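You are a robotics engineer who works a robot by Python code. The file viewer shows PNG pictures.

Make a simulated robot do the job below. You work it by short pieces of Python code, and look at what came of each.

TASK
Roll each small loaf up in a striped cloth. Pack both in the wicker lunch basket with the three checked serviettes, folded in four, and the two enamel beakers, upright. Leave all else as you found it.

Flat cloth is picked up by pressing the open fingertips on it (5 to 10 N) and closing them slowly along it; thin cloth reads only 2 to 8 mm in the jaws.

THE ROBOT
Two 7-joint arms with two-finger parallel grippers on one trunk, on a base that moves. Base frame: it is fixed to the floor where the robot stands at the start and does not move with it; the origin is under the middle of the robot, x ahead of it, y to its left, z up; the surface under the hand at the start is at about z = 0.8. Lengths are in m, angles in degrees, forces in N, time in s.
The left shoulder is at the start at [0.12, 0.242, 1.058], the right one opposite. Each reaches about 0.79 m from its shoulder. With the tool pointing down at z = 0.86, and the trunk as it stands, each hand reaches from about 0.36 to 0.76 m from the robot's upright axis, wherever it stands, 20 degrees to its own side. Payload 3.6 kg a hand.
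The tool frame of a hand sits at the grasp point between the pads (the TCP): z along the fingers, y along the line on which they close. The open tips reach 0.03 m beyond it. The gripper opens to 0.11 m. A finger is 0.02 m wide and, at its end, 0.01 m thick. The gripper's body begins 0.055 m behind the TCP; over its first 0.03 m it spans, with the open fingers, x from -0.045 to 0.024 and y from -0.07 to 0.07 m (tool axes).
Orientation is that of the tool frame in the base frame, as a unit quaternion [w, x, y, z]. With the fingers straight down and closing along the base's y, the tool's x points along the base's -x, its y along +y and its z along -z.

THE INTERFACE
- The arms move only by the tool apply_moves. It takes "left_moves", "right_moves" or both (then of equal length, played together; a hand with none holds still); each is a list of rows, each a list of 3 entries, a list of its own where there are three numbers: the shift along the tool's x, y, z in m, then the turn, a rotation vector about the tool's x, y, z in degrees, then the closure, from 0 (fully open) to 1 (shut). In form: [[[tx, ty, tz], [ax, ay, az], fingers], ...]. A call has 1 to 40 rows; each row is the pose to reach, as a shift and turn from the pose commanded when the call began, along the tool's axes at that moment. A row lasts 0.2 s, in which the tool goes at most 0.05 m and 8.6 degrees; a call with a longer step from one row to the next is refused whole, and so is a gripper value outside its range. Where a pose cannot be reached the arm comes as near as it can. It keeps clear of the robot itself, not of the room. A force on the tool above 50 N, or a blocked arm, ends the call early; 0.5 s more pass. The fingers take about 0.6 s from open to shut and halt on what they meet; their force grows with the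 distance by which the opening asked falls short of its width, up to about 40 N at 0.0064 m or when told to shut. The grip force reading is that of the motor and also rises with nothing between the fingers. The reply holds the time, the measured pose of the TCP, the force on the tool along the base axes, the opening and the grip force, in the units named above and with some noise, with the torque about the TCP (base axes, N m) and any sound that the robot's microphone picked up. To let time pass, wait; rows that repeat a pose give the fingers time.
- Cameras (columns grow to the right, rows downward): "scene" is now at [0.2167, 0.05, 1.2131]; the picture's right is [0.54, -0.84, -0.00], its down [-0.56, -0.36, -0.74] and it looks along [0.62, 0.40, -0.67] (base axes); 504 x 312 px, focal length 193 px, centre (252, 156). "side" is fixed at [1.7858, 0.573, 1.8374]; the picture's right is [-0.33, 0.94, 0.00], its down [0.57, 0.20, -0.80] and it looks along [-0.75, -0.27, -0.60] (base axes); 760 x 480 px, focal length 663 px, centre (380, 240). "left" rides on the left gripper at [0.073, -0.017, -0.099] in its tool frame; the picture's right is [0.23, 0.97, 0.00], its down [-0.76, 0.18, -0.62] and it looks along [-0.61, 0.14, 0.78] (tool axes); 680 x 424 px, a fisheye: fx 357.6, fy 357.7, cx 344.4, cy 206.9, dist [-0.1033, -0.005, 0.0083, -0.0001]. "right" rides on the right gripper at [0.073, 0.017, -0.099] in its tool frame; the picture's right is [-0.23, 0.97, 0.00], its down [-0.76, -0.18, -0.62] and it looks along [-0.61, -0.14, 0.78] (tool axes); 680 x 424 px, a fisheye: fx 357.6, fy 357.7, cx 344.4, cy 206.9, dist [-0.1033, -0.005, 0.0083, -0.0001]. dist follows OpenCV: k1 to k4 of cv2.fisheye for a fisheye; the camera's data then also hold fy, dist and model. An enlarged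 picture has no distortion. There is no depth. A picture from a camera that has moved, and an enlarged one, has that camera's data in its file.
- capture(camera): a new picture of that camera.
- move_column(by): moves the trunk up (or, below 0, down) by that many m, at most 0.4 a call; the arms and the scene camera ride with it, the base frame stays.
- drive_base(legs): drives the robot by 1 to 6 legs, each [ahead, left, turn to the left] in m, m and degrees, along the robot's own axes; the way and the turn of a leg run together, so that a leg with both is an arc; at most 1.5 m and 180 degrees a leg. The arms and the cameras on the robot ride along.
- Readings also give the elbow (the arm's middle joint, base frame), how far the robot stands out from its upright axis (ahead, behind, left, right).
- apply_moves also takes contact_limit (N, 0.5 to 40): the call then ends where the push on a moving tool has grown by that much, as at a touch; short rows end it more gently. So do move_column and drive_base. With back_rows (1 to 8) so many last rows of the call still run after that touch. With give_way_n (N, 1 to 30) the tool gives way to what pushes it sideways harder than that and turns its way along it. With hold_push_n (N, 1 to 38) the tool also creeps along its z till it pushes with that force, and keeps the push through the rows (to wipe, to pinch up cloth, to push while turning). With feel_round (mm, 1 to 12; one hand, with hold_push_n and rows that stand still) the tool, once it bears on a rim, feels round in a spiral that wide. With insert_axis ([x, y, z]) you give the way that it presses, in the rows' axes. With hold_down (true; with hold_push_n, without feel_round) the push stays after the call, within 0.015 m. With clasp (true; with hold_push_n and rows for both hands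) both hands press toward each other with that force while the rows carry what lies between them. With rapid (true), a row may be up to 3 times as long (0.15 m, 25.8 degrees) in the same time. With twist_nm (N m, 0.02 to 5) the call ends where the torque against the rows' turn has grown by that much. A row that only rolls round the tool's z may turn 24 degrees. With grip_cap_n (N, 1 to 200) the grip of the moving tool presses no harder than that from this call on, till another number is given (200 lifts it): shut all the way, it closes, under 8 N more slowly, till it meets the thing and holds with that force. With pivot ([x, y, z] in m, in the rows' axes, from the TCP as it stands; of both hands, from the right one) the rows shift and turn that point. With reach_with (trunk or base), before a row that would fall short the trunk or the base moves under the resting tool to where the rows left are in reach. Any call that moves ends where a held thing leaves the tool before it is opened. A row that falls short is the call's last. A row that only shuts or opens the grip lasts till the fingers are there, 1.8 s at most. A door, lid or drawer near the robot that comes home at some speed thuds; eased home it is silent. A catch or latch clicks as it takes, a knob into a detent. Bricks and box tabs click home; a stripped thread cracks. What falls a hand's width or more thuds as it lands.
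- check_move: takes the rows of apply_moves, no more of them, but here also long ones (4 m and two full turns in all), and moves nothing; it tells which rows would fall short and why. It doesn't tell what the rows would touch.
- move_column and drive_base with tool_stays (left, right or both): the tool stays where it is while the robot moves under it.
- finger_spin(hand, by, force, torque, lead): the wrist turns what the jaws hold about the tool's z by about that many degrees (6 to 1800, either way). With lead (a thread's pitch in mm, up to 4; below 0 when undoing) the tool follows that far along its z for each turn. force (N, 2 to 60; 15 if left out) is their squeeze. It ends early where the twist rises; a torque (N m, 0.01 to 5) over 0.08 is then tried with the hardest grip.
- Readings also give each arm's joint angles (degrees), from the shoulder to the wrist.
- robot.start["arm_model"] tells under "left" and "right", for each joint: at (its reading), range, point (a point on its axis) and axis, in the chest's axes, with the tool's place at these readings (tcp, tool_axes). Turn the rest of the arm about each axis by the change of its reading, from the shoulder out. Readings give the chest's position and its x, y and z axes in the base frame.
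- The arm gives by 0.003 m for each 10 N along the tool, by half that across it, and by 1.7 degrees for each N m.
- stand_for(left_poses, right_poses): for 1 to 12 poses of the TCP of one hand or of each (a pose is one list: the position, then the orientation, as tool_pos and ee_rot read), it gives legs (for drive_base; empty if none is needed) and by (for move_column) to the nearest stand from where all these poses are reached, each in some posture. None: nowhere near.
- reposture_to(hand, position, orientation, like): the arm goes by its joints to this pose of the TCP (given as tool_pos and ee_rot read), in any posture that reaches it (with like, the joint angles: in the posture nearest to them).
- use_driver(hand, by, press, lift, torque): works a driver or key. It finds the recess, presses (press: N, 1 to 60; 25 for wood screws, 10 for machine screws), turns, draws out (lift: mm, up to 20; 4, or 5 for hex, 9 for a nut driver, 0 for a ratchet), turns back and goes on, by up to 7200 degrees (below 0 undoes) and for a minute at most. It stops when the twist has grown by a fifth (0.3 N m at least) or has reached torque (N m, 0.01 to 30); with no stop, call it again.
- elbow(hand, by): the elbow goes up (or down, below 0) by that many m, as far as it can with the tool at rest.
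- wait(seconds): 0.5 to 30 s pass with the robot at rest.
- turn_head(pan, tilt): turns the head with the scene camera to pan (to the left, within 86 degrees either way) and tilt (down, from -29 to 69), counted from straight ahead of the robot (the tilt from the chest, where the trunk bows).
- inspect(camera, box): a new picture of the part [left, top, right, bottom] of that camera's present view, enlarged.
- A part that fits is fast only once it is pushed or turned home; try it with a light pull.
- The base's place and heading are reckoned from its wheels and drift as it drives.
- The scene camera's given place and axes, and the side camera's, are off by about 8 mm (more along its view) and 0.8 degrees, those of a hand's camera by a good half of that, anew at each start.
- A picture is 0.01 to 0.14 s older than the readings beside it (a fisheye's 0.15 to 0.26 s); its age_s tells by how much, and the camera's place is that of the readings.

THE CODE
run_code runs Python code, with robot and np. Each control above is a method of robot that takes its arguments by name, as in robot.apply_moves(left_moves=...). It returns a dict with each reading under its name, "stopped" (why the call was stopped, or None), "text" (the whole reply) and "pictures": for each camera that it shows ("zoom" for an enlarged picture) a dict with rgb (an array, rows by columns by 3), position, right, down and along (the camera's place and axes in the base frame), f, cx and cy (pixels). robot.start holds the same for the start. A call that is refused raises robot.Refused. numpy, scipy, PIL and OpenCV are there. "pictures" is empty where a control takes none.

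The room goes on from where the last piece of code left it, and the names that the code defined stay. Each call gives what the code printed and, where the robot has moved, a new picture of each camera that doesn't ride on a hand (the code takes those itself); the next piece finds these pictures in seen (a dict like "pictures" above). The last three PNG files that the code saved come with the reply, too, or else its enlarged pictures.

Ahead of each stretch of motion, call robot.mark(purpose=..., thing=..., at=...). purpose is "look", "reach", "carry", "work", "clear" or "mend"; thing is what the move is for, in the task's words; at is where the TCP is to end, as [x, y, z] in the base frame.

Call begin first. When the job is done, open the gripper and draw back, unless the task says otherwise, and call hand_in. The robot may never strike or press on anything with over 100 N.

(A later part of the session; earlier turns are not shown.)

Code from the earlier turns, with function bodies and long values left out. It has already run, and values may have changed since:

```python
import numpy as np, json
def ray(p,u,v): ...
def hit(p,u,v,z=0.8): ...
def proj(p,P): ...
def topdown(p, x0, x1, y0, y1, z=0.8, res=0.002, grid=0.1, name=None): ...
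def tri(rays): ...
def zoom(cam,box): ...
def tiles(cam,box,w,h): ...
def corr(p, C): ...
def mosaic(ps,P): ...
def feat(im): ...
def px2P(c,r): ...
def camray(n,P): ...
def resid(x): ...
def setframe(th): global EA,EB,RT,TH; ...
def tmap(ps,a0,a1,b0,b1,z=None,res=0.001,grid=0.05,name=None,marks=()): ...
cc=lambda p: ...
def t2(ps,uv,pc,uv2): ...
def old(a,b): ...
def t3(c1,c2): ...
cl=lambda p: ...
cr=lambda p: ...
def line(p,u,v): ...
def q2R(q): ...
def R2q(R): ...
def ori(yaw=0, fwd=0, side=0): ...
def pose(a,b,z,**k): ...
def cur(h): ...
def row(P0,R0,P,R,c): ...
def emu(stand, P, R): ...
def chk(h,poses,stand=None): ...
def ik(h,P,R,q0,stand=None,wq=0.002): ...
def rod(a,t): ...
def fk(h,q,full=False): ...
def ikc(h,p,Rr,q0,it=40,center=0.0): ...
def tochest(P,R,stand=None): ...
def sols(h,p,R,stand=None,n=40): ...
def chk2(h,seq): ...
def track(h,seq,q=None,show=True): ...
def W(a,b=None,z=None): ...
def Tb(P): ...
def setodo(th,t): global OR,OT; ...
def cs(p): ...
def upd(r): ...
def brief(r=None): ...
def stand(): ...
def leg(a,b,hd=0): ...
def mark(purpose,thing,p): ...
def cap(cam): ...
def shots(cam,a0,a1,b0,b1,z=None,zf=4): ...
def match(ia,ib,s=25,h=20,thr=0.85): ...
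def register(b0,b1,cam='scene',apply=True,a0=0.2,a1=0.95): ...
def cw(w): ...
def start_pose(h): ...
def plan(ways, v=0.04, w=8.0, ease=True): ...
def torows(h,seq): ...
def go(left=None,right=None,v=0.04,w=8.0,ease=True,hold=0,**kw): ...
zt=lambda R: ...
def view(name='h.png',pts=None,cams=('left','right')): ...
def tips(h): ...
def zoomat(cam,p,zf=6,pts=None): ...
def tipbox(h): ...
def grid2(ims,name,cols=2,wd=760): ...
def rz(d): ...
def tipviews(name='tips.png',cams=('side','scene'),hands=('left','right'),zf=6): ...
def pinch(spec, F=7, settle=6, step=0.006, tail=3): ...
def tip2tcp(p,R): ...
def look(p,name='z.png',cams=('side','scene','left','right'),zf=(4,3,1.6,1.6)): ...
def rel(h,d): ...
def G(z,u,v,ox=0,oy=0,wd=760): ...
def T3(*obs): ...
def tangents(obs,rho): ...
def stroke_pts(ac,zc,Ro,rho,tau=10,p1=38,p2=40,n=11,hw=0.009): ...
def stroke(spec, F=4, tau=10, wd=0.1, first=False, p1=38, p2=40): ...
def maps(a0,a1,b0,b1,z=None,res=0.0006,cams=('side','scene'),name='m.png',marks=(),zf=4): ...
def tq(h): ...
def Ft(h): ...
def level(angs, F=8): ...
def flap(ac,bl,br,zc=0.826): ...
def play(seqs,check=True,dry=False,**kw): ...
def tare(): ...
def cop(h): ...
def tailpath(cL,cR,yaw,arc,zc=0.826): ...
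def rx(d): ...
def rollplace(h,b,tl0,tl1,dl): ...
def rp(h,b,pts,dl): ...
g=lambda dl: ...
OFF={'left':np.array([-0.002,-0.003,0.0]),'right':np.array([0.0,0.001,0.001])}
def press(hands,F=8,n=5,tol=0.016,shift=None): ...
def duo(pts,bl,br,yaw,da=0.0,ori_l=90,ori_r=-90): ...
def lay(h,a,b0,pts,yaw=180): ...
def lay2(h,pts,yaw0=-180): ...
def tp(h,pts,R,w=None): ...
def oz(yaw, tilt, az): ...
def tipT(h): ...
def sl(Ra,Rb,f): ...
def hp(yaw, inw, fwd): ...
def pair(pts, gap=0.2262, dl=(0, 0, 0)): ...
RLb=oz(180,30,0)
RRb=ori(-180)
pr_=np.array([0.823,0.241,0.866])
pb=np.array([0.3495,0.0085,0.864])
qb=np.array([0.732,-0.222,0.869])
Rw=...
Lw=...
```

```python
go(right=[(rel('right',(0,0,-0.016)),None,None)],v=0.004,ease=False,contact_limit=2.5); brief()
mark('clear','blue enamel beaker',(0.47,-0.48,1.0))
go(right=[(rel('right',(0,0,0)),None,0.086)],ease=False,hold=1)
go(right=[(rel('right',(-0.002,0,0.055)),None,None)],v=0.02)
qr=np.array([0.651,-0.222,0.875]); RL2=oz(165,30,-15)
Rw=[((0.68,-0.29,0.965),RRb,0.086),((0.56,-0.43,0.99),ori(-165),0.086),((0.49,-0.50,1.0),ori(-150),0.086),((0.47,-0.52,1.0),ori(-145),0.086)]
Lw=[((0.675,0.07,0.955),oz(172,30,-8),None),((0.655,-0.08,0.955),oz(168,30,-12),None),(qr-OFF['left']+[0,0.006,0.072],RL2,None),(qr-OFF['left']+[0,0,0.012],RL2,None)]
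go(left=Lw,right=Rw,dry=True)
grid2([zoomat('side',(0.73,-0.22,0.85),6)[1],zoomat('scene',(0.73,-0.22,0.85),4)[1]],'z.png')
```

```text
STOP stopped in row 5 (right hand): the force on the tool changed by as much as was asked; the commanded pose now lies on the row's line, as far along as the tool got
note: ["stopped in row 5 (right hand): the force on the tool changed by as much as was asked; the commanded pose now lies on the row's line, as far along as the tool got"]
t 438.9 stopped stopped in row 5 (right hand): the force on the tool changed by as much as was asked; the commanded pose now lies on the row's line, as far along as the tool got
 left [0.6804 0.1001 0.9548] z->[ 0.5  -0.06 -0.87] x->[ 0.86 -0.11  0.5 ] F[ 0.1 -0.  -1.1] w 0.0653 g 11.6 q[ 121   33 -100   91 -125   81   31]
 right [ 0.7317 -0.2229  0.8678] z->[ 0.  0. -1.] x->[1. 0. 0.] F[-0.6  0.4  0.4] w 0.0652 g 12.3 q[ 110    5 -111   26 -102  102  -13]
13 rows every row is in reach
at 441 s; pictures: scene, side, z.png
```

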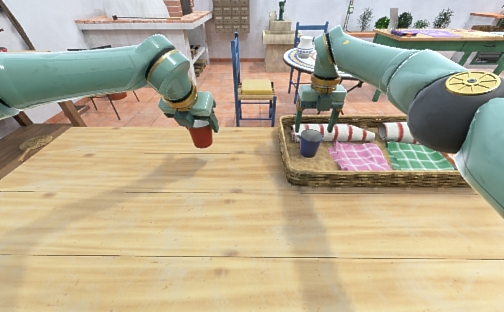

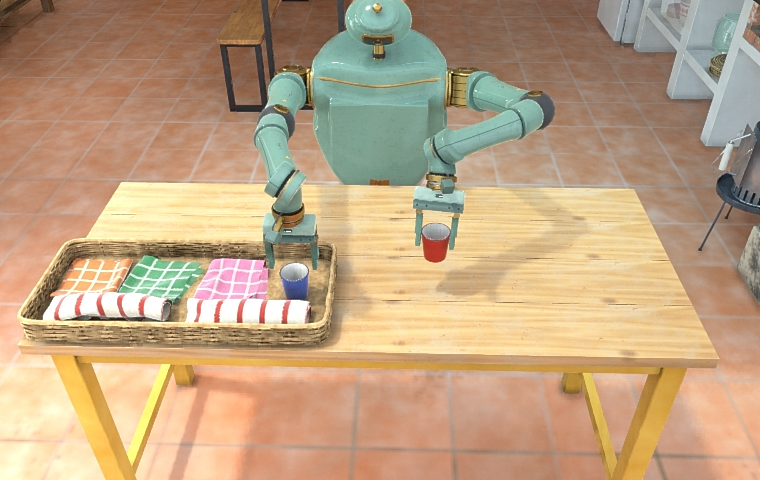

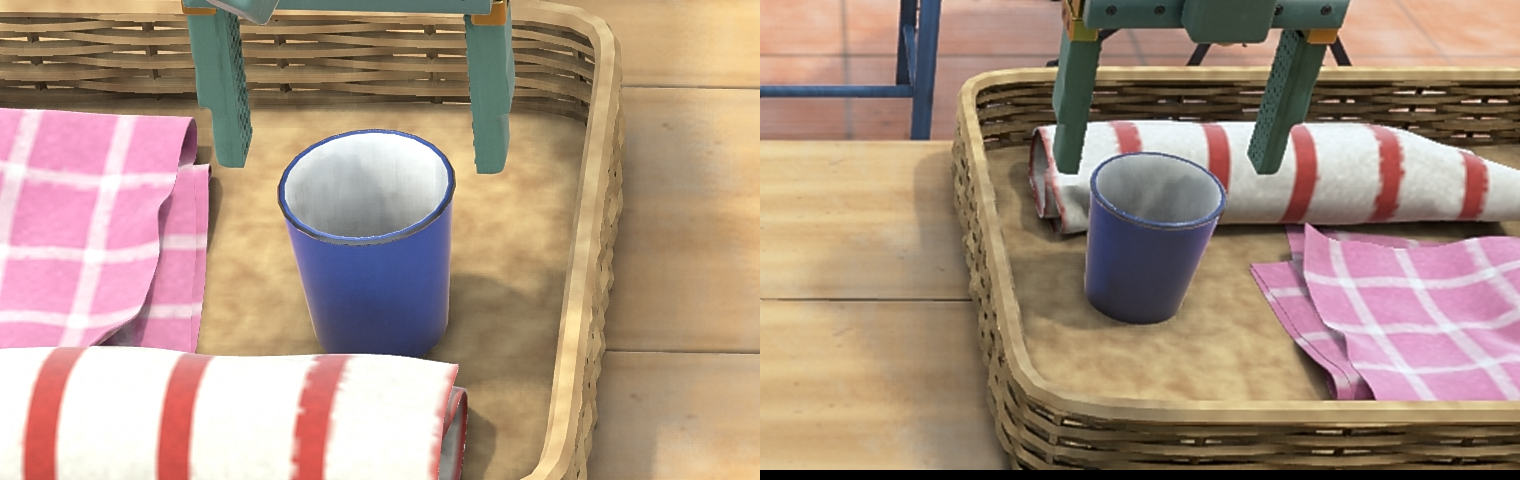

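```python
mark('carry','red enamel beaker',qr)
go(left=Lw,right=Rw,v=[0.04,0.04,0.035,0.016]); brief()
grid2([zoomat('side',(0.68,-0.22,0.85),6)[1],zoomat('scene',(0.68,-0.22,0.85),4)[1],zoomat('left',(0.68,-0.22,0.83),1.3)[1]],'z.png')
```

```text
t 445.1 stopped None
 left [ 0.6522 -0.2131  0.8876] z->[ 0.48 -0.13 -0.87] x->[ 0.84 -0.23  0.5 ] F[ 0.  -0.2 -1.1] w 0.0653 g 12.0 q[ 110  -18 -100   50 -127   79   36]
 right [ 0.4698 -0.5196  1.0011] z->[-0.  0. -1.] x->[ 0.82  0.57 -0.  ] F[-0.5  0.1  0.4] w 0.0862 g 0.1 q[ 152   80 -118  103 -128  134  -62]
at 445 s; pictures: scene, side, z.png
```

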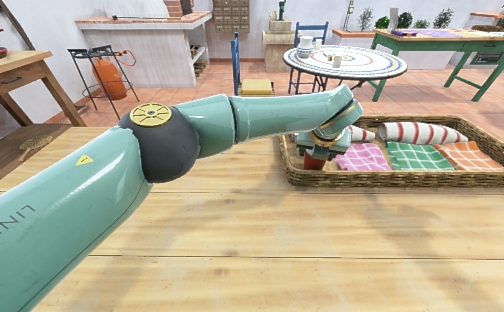

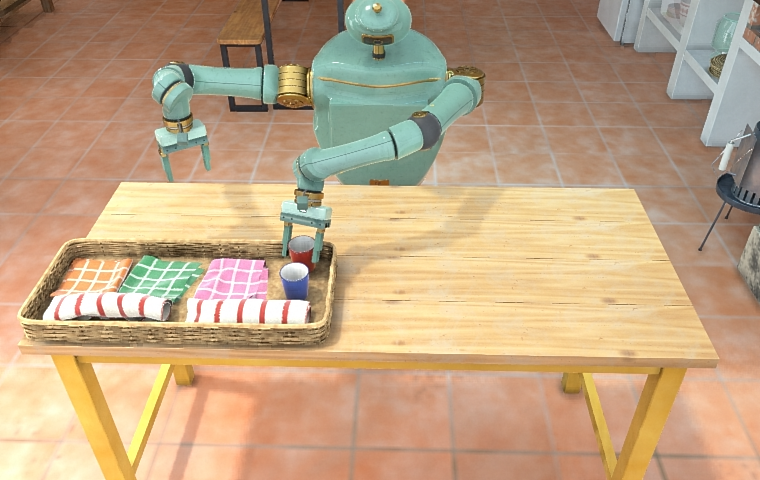

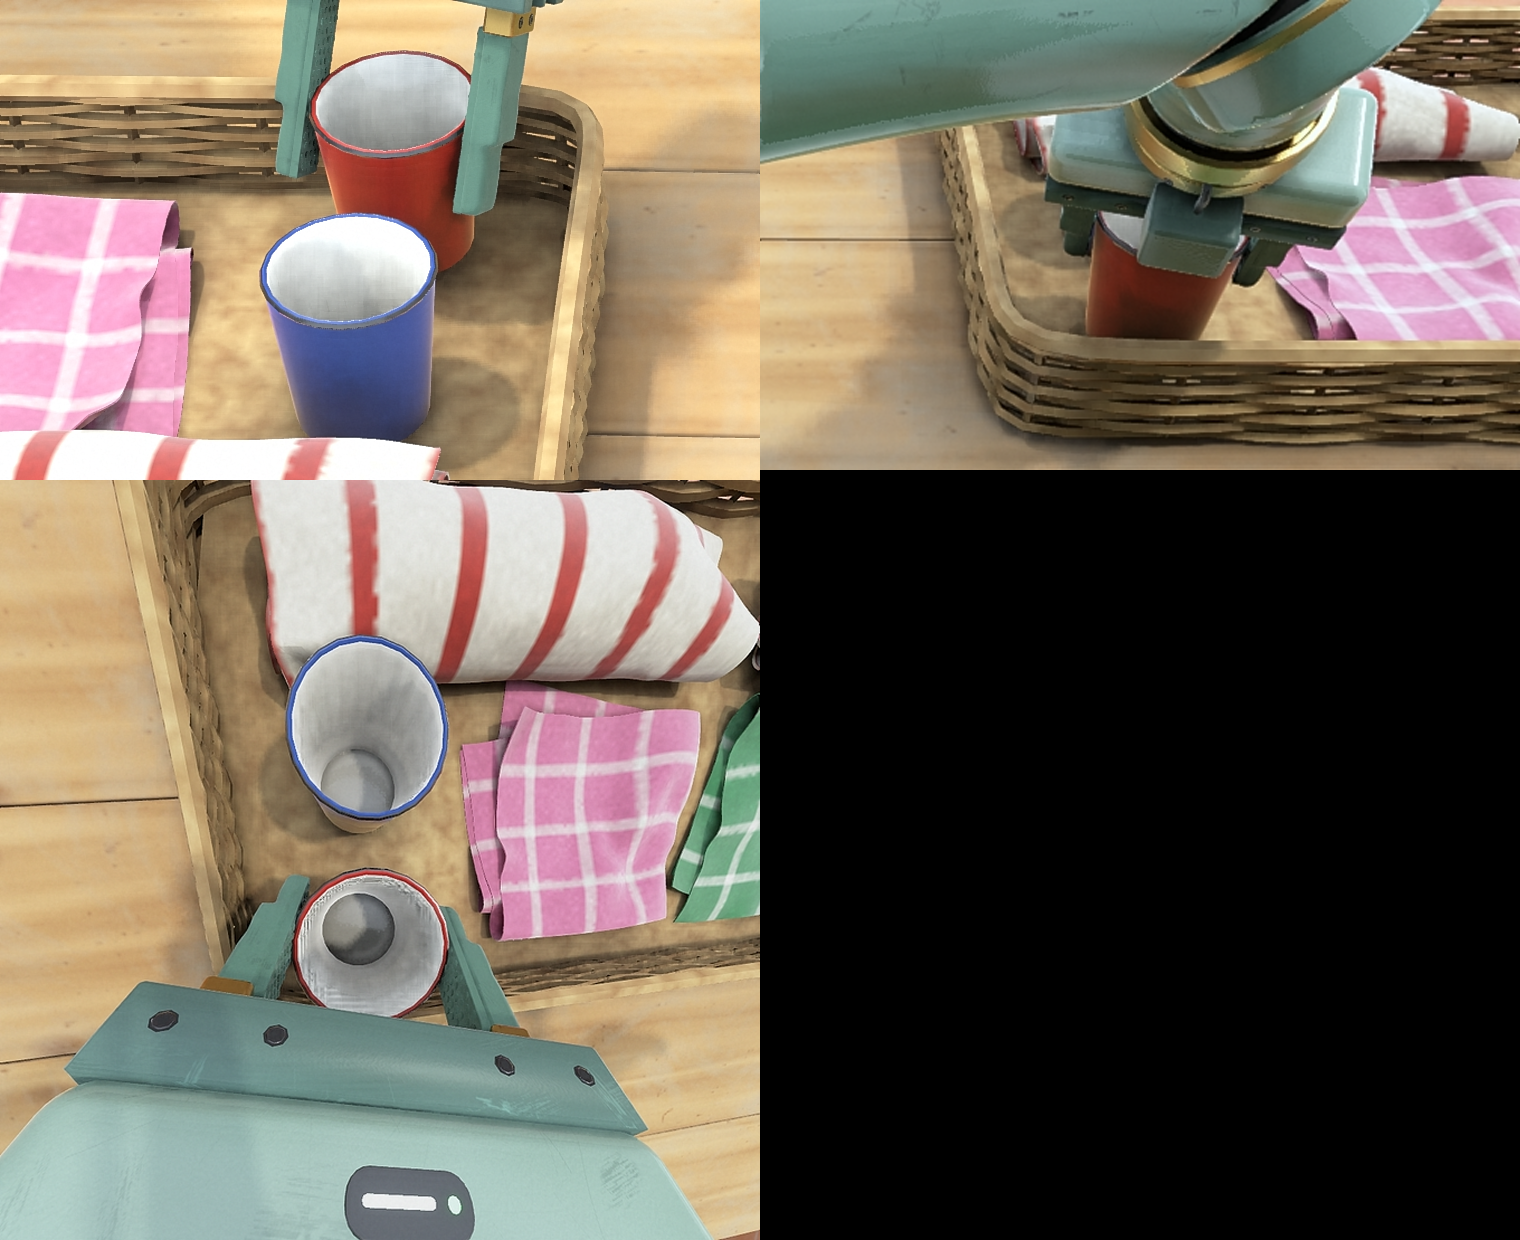

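```python
mark('carry','red enamel beaker',Tb(cur('left')[0])+np.array([0,0,-0.013])) if False else None
import inspect
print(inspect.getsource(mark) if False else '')
p=cur('left')
print(p)
print(rel('left',(0,0,-0.02)))
```

```text
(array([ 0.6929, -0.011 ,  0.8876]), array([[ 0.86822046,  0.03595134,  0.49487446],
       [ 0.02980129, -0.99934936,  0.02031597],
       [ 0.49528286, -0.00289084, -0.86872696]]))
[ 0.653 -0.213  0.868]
at 445 s; pictures: none, as the robot has not moved
```

```python
mark('carry','red enamel beaker',rel('left',(0,0,-0.013)))
r=go(left=[(rel('left',(0,0,-0.02)),None,None)],v=0.004,ease=False,contact_limit=2.5)
print(r['text'] if isinstance(r,dict) else r)
print(rel('left',(0,0,0)))
```

```text
STOP stopped in row 6 (left hand): the force on the tool changed by as much as was asked; the commanded pose now lies on the row's line, as far along as the tool got
note: ["stopped in row 6 (left hand): the force on the tool changed by as much as was asked; the commanded pose now lies on the row's line, as far along as the tool got"]
t: 446.7
left_tool_pos: [0.6935, -0.0111, 0.8754]
left_ee_rot: [-0.006, 0.966, 0.017, 0.256]
left_contact_force: [0.1, -0.2, -1.2]
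left_wrist_torque: [0.04, -0.01, 0.01]
left_gripper_width: 0.0653
left_grasp_force: 11.3
left_joint angles: [108.9, -18.8, -100.6, 48.9, -127.5, 77.7, 36.1]
left_elbow: [0.3892, 0.1832, 1.0697]
right_tool_pos: [0.6095, -0.3577, 1.0013]
right_ee_rot: [0.0, 0.899, 0.438, -0.001]
right_contact_force: [-0.4, -0.1, 0.7]
right_wrist_torque: [0.02, -0.05, 0.0]
right_gripper_width: 0.0862
right_grasp_force: 0.2
right_joint angles: [152.0, 80.2, -117.6, 102.6, -128.5, 134.1, -61.7]
right_elbow: [0.3791, -0.5131, 1.1081]
left joints allow a turn about the tool's z of: [210.0, -150.0]
trunk travel left (down, up): [-0.18, 0.583]
robot x, y, heading: [0.0396, -0.0516, 17.8]
stands out: [0.66, 0.31, 0.31, 0.61]
chest position: [0.1342, -0.0194, 1.0664]
chest axes: [[0.9153, 0.2933, -0.276], [-0.3051, 0.9523, 0.0003], [0.2629, 0.084, 0.9611]]
head pan, tilt: [0.0, 40.0]
stopped in row 6 (left hand): the force on the tool changed by as much as was asked; the commanded pose now lies on the row's line, as far along as the tool got
[ 0.65277569 -0.21338648  0.8754    ]
at 447 s; pictures: scene, side
```

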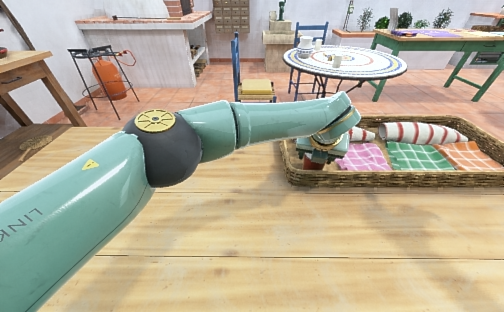

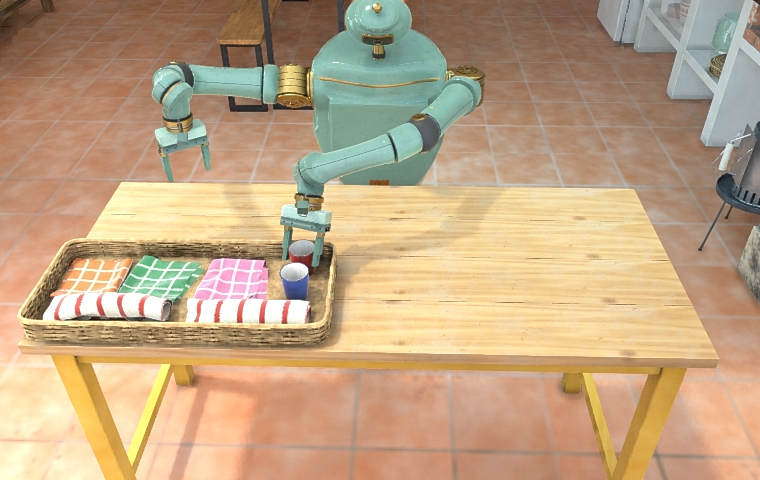

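```python
ims=[zoomat('side',(0.67,-0.215,0.85),6), zoomat('scene',(0.66,-0.215,0.85),5)]
print(type(ims[0]))
c=robot.capture(camera='left')
from PIL import Image
Image.fromarray(c['pictures']['left']['rgb']).save('l.png')
try:
    grid2(ims,'g.png')
except Exception as e: print(e)
```

```text
<class 'tuple'>
'tuple' object has no attribute 'shape'
at 447 s; pictures: l.png
```

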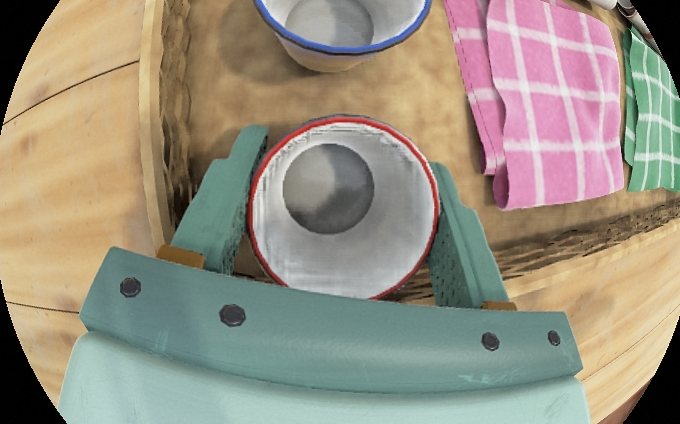

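```python
grid2([i[0] for i in ims],'g.png')
```

```text
Traceback (most recent call last):
  File "code159", line 1, in <module>
    grid2([i[0] for i in ims],'g.png')
    ~~~~~^^^^^^^^^^^^^^^^^^^^^^^^^^^^^
  File "code17", line 16, in grid2
    ims=[cv2.resize(i,(wd,int(round(i.shape[0]*wd/i.shape[1]))),interpolation=cv2.INTER_CUBIC) for i in ims]
                                    ^^^^^^^
AttributeError: 'dict' object has no attribute 'shape'
at 447 s; pictures: none, as the robot has not moved
```

```python
grid2([i[0]['rgb'] for i in ims],'g.png')
```

```text
at 447 s; pictures: g.png
```

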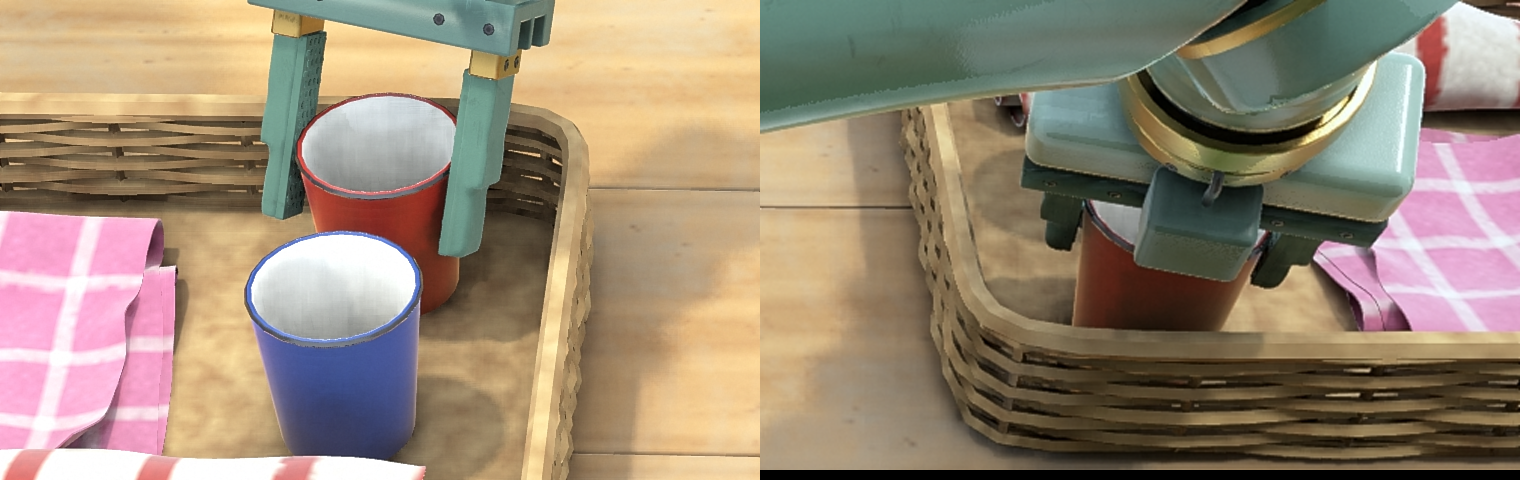

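```python
mark('clear','red enamel beaker',np.array([0.48,0.12,1.0]))
r=go(left=[(rel('left',(0,0,0)),None,0.086)],ease=False,hold=1)
print(r['left_gripper_width'], r['left_contact_force'], r['stopped'])
if r['left_gripper_width']>0.08 and not r['stopped']:
    r=go(left=[(rel('left',(-0.02,0.004,0.065)),None,None),(np.array([0.585,-0.13,0.99]),None,None),(np.array([0.48,0.12,1.0]),None,None)],v=0.035)
```

```text
0.0863 [0.0, -0.1, -0.5] None
at 451 s; pictures: scene, side
```

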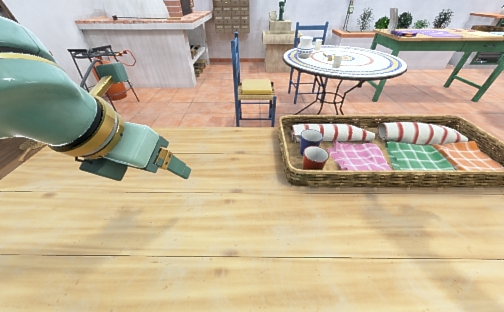

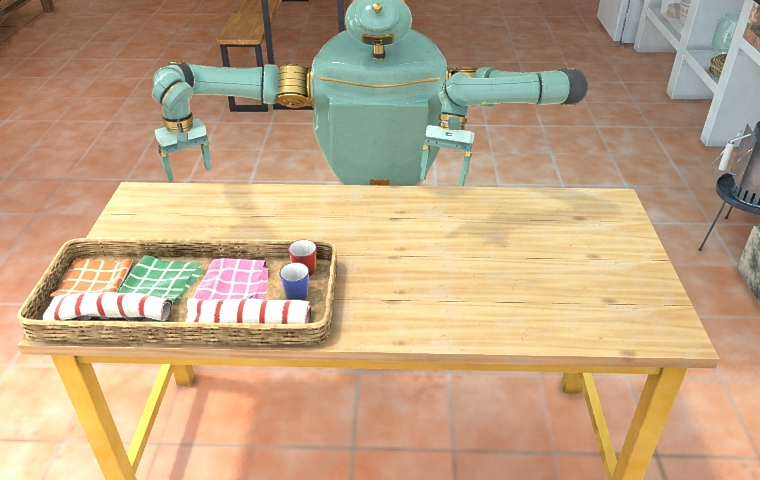

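```python
a=robot.inspect(camera='side',box=[10,220,350,360])['pictures']['zoom']['rgb']
b=robot.inspect(camera='scene',box=[270,100,504,200])['pictures']['zoom']['rgb']
Image.fromarray(a).save('a.png'); Image.fromarray(b).save('b.png')
ims=[zoomat('side',(0.76,-0.30,0.83),5)[0]['rgb'], zoomat('side',(0.76,-0.62,0.83),4)[0]['rgb'],zoomat('scene',(0.75,-0.33,0.83),5)[0]['rgb'],zoomat('scene',(0.75,-0.6,0.83),4)[0]['rgb']]
grid2(ims,'g.png')
```

```text
at 451 s; pictures: a.png, b.png, g.png
```

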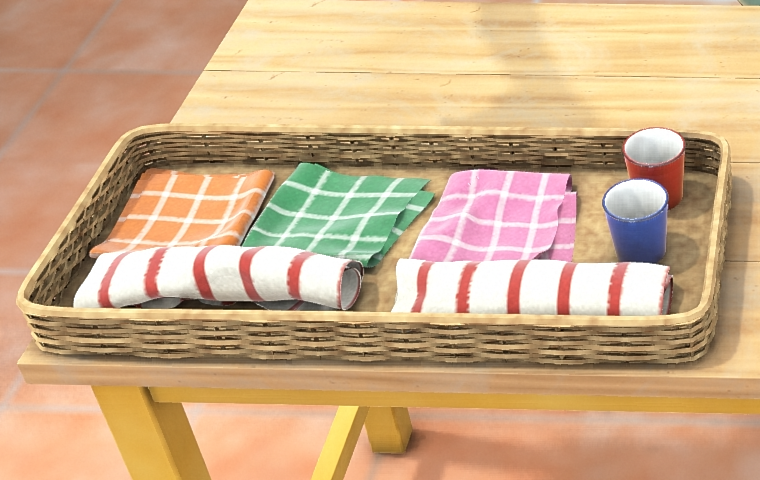

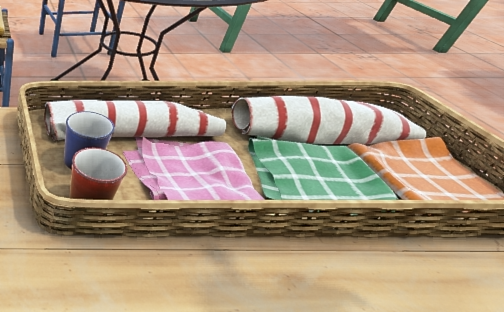

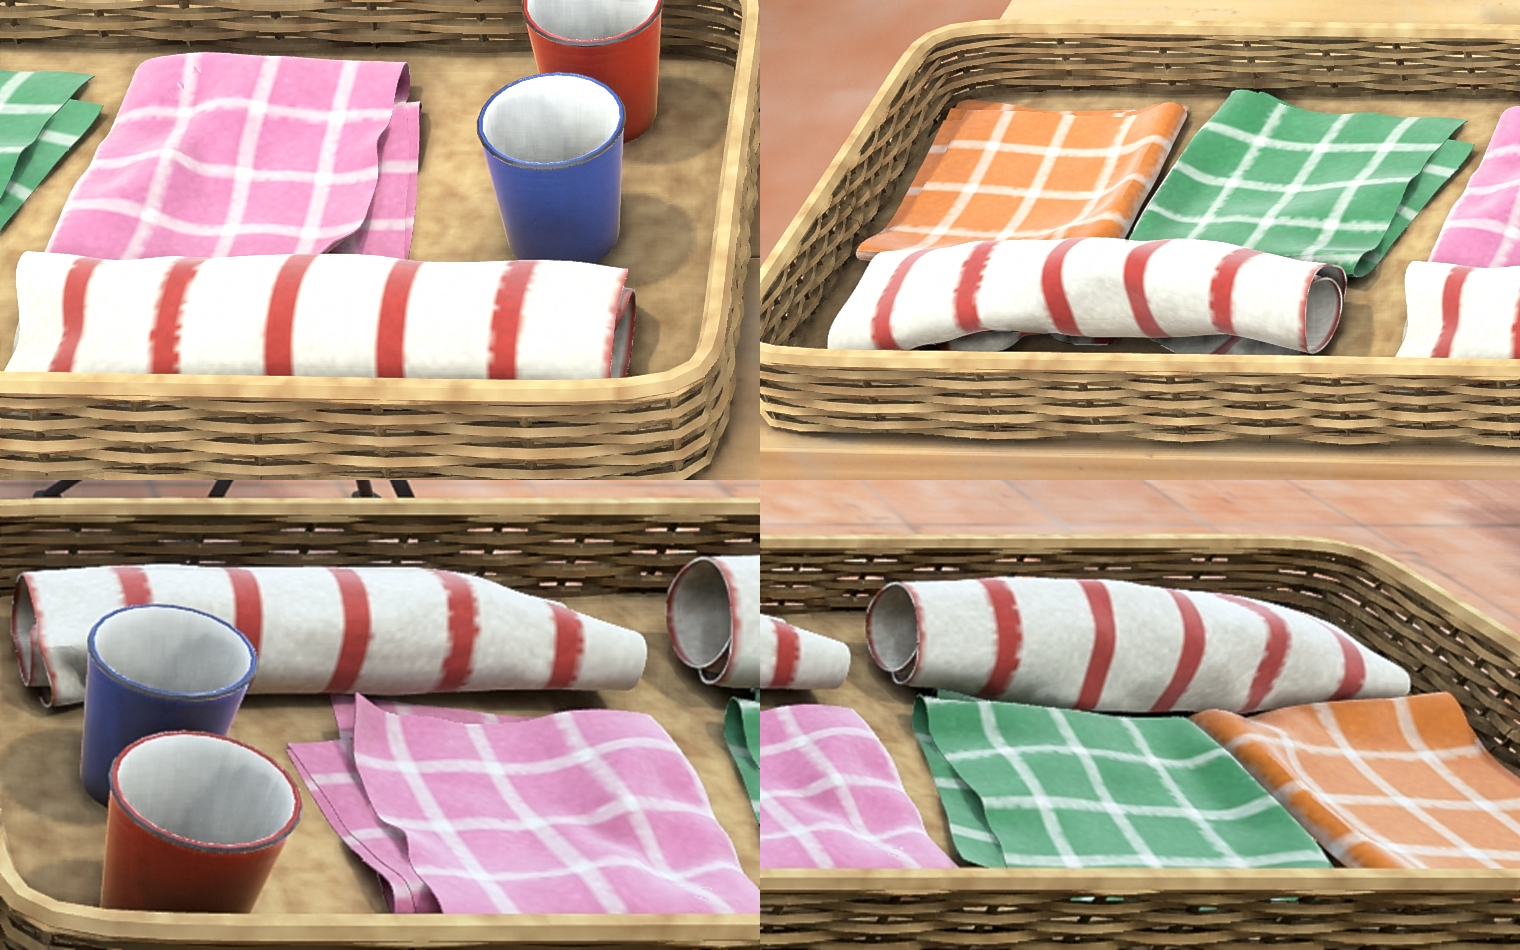

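Request:
hand_in()

```text
Handed in.
```

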